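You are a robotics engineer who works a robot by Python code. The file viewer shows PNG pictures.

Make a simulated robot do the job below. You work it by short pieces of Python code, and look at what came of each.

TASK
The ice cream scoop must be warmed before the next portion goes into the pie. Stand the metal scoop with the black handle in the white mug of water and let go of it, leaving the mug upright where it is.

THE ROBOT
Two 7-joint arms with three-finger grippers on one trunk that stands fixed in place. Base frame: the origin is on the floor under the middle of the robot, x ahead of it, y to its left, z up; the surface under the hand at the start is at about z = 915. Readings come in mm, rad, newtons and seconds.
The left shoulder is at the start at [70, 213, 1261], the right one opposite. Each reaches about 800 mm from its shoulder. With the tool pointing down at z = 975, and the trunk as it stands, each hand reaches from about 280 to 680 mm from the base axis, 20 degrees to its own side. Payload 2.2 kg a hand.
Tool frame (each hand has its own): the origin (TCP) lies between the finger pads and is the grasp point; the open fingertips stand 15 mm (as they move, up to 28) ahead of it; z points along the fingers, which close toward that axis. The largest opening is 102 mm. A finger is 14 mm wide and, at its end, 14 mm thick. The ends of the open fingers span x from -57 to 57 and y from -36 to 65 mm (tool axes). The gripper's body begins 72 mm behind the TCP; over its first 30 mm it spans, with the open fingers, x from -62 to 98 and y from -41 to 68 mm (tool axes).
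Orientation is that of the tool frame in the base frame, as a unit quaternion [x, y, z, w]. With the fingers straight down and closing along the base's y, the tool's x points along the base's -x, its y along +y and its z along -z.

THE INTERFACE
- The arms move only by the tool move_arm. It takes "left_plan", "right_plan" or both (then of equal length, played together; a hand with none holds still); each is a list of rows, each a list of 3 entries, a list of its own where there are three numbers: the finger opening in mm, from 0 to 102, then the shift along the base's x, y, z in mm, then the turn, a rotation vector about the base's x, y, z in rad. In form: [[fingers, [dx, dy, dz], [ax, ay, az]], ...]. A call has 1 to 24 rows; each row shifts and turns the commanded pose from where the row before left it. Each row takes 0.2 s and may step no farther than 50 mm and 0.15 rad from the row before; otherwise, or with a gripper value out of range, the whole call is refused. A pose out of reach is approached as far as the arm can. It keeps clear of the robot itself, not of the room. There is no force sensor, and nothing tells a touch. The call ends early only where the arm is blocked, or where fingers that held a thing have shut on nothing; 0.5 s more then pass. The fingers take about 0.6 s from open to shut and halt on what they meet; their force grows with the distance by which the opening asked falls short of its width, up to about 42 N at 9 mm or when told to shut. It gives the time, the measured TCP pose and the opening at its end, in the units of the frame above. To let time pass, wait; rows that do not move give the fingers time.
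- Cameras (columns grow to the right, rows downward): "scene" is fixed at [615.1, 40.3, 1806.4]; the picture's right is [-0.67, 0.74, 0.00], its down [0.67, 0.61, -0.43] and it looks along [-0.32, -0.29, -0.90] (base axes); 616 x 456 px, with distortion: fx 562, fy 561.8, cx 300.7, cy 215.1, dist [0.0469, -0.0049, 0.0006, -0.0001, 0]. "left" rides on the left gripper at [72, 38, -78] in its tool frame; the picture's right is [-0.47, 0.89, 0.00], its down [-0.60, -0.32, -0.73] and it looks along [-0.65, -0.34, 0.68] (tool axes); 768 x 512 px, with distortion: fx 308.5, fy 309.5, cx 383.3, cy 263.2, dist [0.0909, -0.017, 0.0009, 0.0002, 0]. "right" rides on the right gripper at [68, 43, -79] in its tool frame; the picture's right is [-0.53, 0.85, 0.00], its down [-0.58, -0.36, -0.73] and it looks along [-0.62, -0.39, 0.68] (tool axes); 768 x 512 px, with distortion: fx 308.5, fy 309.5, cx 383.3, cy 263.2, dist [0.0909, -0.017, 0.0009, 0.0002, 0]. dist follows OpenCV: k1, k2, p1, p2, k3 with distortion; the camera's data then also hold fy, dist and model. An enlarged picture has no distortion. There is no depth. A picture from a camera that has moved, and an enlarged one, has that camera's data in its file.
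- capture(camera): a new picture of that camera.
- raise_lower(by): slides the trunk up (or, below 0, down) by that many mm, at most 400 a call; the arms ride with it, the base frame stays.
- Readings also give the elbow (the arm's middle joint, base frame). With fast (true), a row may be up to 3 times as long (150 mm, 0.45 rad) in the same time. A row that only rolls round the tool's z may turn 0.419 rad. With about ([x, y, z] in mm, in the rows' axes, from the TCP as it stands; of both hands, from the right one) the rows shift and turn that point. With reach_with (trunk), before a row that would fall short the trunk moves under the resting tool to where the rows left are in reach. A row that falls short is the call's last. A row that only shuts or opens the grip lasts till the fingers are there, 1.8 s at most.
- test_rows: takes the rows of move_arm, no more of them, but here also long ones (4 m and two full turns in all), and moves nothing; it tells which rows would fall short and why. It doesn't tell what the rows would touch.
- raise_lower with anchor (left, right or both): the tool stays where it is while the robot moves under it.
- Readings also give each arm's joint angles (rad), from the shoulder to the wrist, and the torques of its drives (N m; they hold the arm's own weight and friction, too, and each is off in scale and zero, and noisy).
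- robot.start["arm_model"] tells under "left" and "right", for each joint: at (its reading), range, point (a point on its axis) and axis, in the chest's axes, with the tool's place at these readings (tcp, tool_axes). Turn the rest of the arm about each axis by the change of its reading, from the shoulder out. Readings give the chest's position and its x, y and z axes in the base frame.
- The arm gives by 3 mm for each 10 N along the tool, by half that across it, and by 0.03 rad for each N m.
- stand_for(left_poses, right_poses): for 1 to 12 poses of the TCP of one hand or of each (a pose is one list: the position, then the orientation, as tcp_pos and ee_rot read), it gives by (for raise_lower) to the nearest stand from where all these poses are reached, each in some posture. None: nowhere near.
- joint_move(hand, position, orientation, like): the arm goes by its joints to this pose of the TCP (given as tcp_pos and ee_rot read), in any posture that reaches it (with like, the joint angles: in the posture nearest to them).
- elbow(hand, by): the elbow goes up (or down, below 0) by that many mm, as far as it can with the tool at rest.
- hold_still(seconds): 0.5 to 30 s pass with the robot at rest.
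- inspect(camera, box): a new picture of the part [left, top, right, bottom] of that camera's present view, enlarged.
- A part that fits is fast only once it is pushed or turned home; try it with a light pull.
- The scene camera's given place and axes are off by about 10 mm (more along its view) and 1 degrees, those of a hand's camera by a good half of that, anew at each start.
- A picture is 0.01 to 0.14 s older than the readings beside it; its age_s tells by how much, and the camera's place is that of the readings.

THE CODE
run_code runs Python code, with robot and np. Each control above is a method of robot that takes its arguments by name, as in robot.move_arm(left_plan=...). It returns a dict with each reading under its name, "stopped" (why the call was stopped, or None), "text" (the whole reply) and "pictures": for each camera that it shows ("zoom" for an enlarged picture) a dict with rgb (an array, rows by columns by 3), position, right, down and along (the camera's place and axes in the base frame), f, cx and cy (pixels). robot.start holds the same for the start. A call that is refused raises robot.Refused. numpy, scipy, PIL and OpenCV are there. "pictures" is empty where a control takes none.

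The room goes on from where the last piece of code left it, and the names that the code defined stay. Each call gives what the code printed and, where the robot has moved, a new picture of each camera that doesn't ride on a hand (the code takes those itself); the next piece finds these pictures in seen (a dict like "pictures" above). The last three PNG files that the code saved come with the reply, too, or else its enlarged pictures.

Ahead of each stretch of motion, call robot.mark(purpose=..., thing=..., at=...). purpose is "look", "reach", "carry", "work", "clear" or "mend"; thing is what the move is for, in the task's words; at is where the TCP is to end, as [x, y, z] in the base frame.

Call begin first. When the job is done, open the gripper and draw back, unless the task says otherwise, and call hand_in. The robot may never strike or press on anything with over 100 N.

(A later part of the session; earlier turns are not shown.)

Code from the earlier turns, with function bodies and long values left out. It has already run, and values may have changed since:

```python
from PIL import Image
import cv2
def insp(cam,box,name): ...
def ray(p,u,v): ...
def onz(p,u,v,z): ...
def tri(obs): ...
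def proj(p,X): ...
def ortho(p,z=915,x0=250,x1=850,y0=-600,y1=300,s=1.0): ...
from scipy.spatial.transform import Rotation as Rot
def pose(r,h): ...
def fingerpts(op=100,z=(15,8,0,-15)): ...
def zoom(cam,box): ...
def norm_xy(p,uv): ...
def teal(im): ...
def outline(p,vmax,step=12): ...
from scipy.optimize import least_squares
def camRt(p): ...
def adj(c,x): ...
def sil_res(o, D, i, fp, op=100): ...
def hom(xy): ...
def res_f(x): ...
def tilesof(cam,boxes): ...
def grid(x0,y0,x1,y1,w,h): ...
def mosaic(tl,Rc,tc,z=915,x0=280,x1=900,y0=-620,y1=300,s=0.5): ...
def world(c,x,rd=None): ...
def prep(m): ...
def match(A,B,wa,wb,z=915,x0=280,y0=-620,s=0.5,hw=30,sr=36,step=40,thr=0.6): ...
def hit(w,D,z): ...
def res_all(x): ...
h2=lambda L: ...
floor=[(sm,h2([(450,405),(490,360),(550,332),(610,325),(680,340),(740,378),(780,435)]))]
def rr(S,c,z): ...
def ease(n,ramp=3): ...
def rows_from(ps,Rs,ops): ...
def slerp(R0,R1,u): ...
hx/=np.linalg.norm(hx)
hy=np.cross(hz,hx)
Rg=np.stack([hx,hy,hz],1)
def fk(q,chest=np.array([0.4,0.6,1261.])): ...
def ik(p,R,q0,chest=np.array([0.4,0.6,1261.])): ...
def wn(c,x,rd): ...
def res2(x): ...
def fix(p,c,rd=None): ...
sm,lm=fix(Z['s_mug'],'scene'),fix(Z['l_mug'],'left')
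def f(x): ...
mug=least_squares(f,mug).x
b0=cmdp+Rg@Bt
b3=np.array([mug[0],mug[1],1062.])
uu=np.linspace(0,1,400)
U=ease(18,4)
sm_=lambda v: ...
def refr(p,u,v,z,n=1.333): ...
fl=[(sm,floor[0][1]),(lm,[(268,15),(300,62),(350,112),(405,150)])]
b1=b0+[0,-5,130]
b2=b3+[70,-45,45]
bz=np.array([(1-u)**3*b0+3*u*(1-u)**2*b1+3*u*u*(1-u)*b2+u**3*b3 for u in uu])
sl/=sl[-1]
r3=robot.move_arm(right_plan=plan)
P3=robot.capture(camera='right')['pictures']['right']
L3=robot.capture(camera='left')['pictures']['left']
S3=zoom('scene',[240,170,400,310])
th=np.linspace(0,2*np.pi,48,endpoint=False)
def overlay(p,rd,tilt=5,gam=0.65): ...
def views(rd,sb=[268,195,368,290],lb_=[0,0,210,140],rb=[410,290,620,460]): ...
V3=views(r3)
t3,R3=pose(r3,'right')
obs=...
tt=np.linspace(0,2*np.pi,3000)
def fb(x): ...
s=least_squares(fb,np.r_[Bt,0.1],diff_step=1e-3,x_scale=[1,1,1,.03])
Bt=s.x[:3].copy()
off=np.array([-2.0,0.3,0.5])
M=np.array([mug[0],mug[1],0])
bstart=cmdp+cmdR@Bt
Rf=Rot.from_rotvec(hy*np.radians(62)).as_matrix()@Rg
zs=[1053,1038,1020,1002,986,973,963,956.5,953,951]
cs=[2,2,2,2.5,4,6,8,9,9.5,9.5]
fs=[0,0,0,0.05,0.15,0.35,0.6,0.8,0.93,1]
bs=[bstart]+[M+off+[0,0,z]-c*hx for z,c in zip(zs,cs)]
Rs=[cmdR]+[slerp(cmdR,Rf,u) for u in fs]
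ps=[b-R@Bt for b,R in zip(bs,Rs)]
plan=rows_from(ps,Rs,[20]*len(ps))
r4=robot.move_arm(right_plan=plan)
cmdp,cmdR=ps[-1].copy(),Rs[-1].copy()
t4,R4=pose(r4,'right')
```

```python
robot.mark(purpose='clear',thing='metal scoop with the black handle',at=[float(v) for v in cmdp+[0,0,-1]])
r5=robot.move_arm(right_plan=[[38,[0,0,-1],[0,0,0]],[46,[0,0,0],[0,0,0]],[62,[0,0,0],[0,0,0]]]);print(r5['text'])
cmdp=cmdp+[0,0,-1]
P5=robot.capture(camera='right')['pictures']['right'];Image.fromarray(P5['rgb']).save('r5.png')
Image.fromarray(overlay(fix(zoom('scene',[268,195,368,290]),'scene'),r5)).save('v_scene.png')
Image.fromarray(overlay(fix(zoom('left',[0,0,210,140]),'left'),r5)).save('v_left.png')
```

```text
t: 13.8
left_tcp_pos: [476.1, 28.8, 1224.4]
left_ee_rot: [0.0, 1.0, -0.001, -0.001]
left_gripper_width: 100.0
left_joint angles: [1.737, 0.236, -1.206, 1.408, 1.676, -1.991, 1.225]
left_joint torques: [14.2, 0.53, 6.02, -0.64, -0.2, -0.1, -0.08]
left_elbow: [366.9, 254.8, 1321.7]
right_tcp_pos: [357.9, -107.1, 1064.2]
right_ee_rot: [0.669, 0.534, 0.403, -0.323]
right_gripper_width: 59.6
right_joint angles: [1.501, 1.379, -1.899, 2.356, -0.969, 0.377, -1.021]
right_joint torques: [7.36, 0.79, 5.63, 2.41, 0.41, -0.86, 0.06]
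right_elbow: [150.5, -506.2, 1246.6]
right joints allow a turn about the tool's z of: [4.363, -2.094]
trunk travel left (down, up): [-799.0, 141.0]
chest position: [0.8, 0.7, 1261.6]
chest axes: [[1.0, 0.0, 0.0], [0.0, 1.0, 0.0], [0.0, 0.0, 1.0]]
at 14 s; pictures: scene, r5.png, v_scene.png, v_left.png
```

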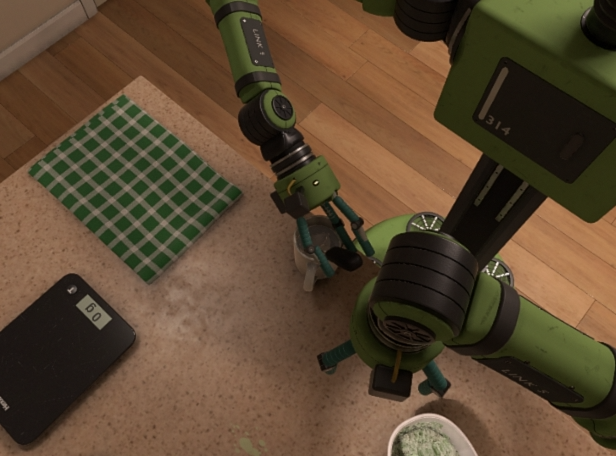

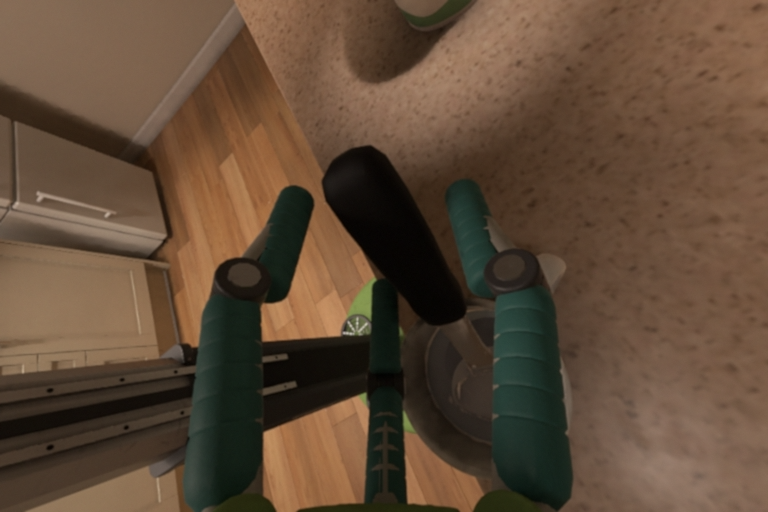

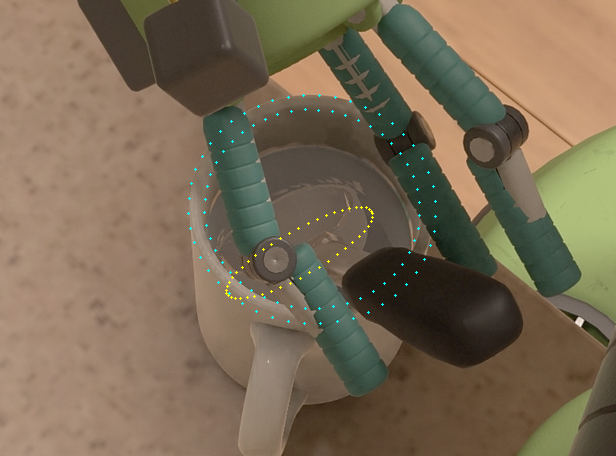

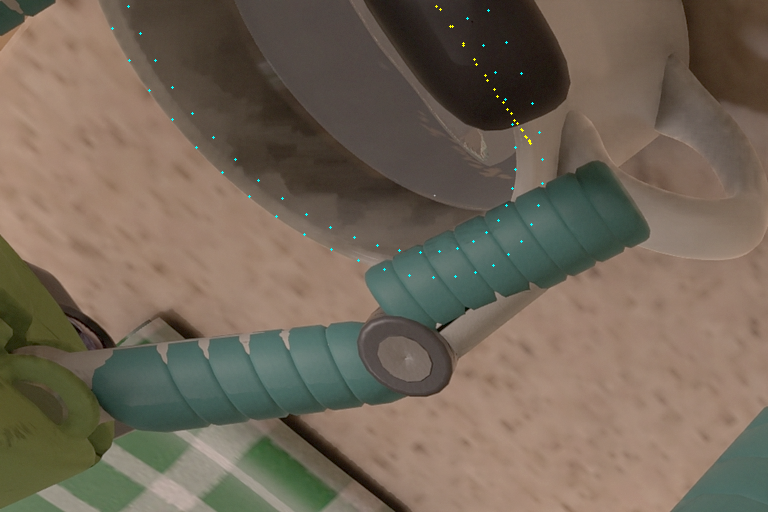

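```python
zt=cmdR[:,2]
c1=cmdp-zt*90;end=cmdp-zt*150+[25,0,30]
U=ease(8,3)
ps=[(1-u)**2*cmdp+2*u*(1-u)*c1+u*u*end for u in U]
plan=rows_from(ps,[cmdR]*9,[62]*5+[100]*4)
assert 'every row' in robot.test_rows(right_plan=plan)['text']
robot.mark(purpose='clear',thing='metal scoop with the black handle',at=[float(v) for v in end])
r6=robot.move_arm(right_plan=plan);print(r6['stopped'],r6['right_tcp_pos'],r6['right_gripper_width'])
cmdp=end
P6=robot.capture(camera='right')['pictures']['right'];Image.fromarray(P6['rgb']).save('r6.png')
S6=zoom('scene',[268,195,388,305]);Image.fromarray(S6['rgb']).save('s6.png')
```

```text
None [352.6, -235.8, 1165.7] 97.7
at 16 s; pictures: scene, r6.png, s6.png
```

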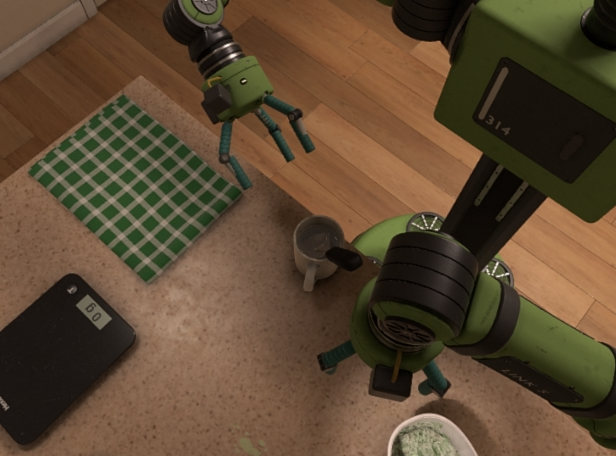

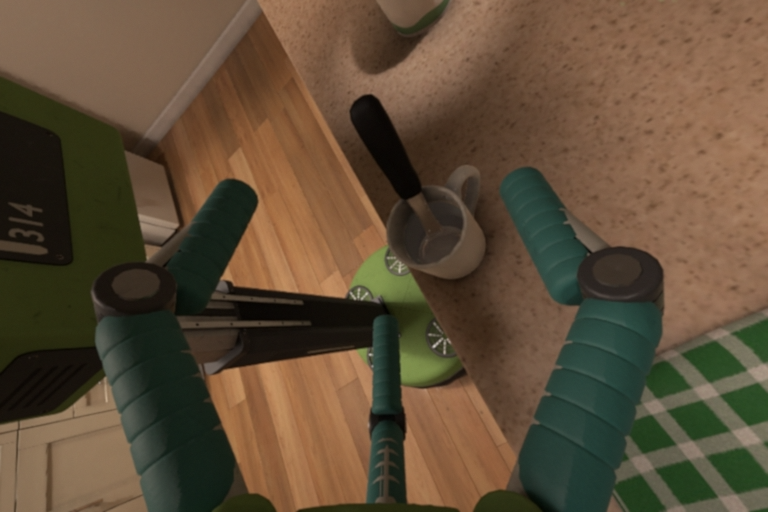

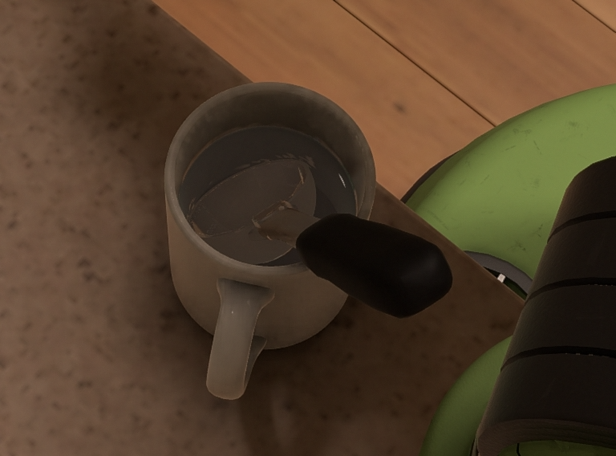

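Request:
hand_in()

```text
Handed in.
```

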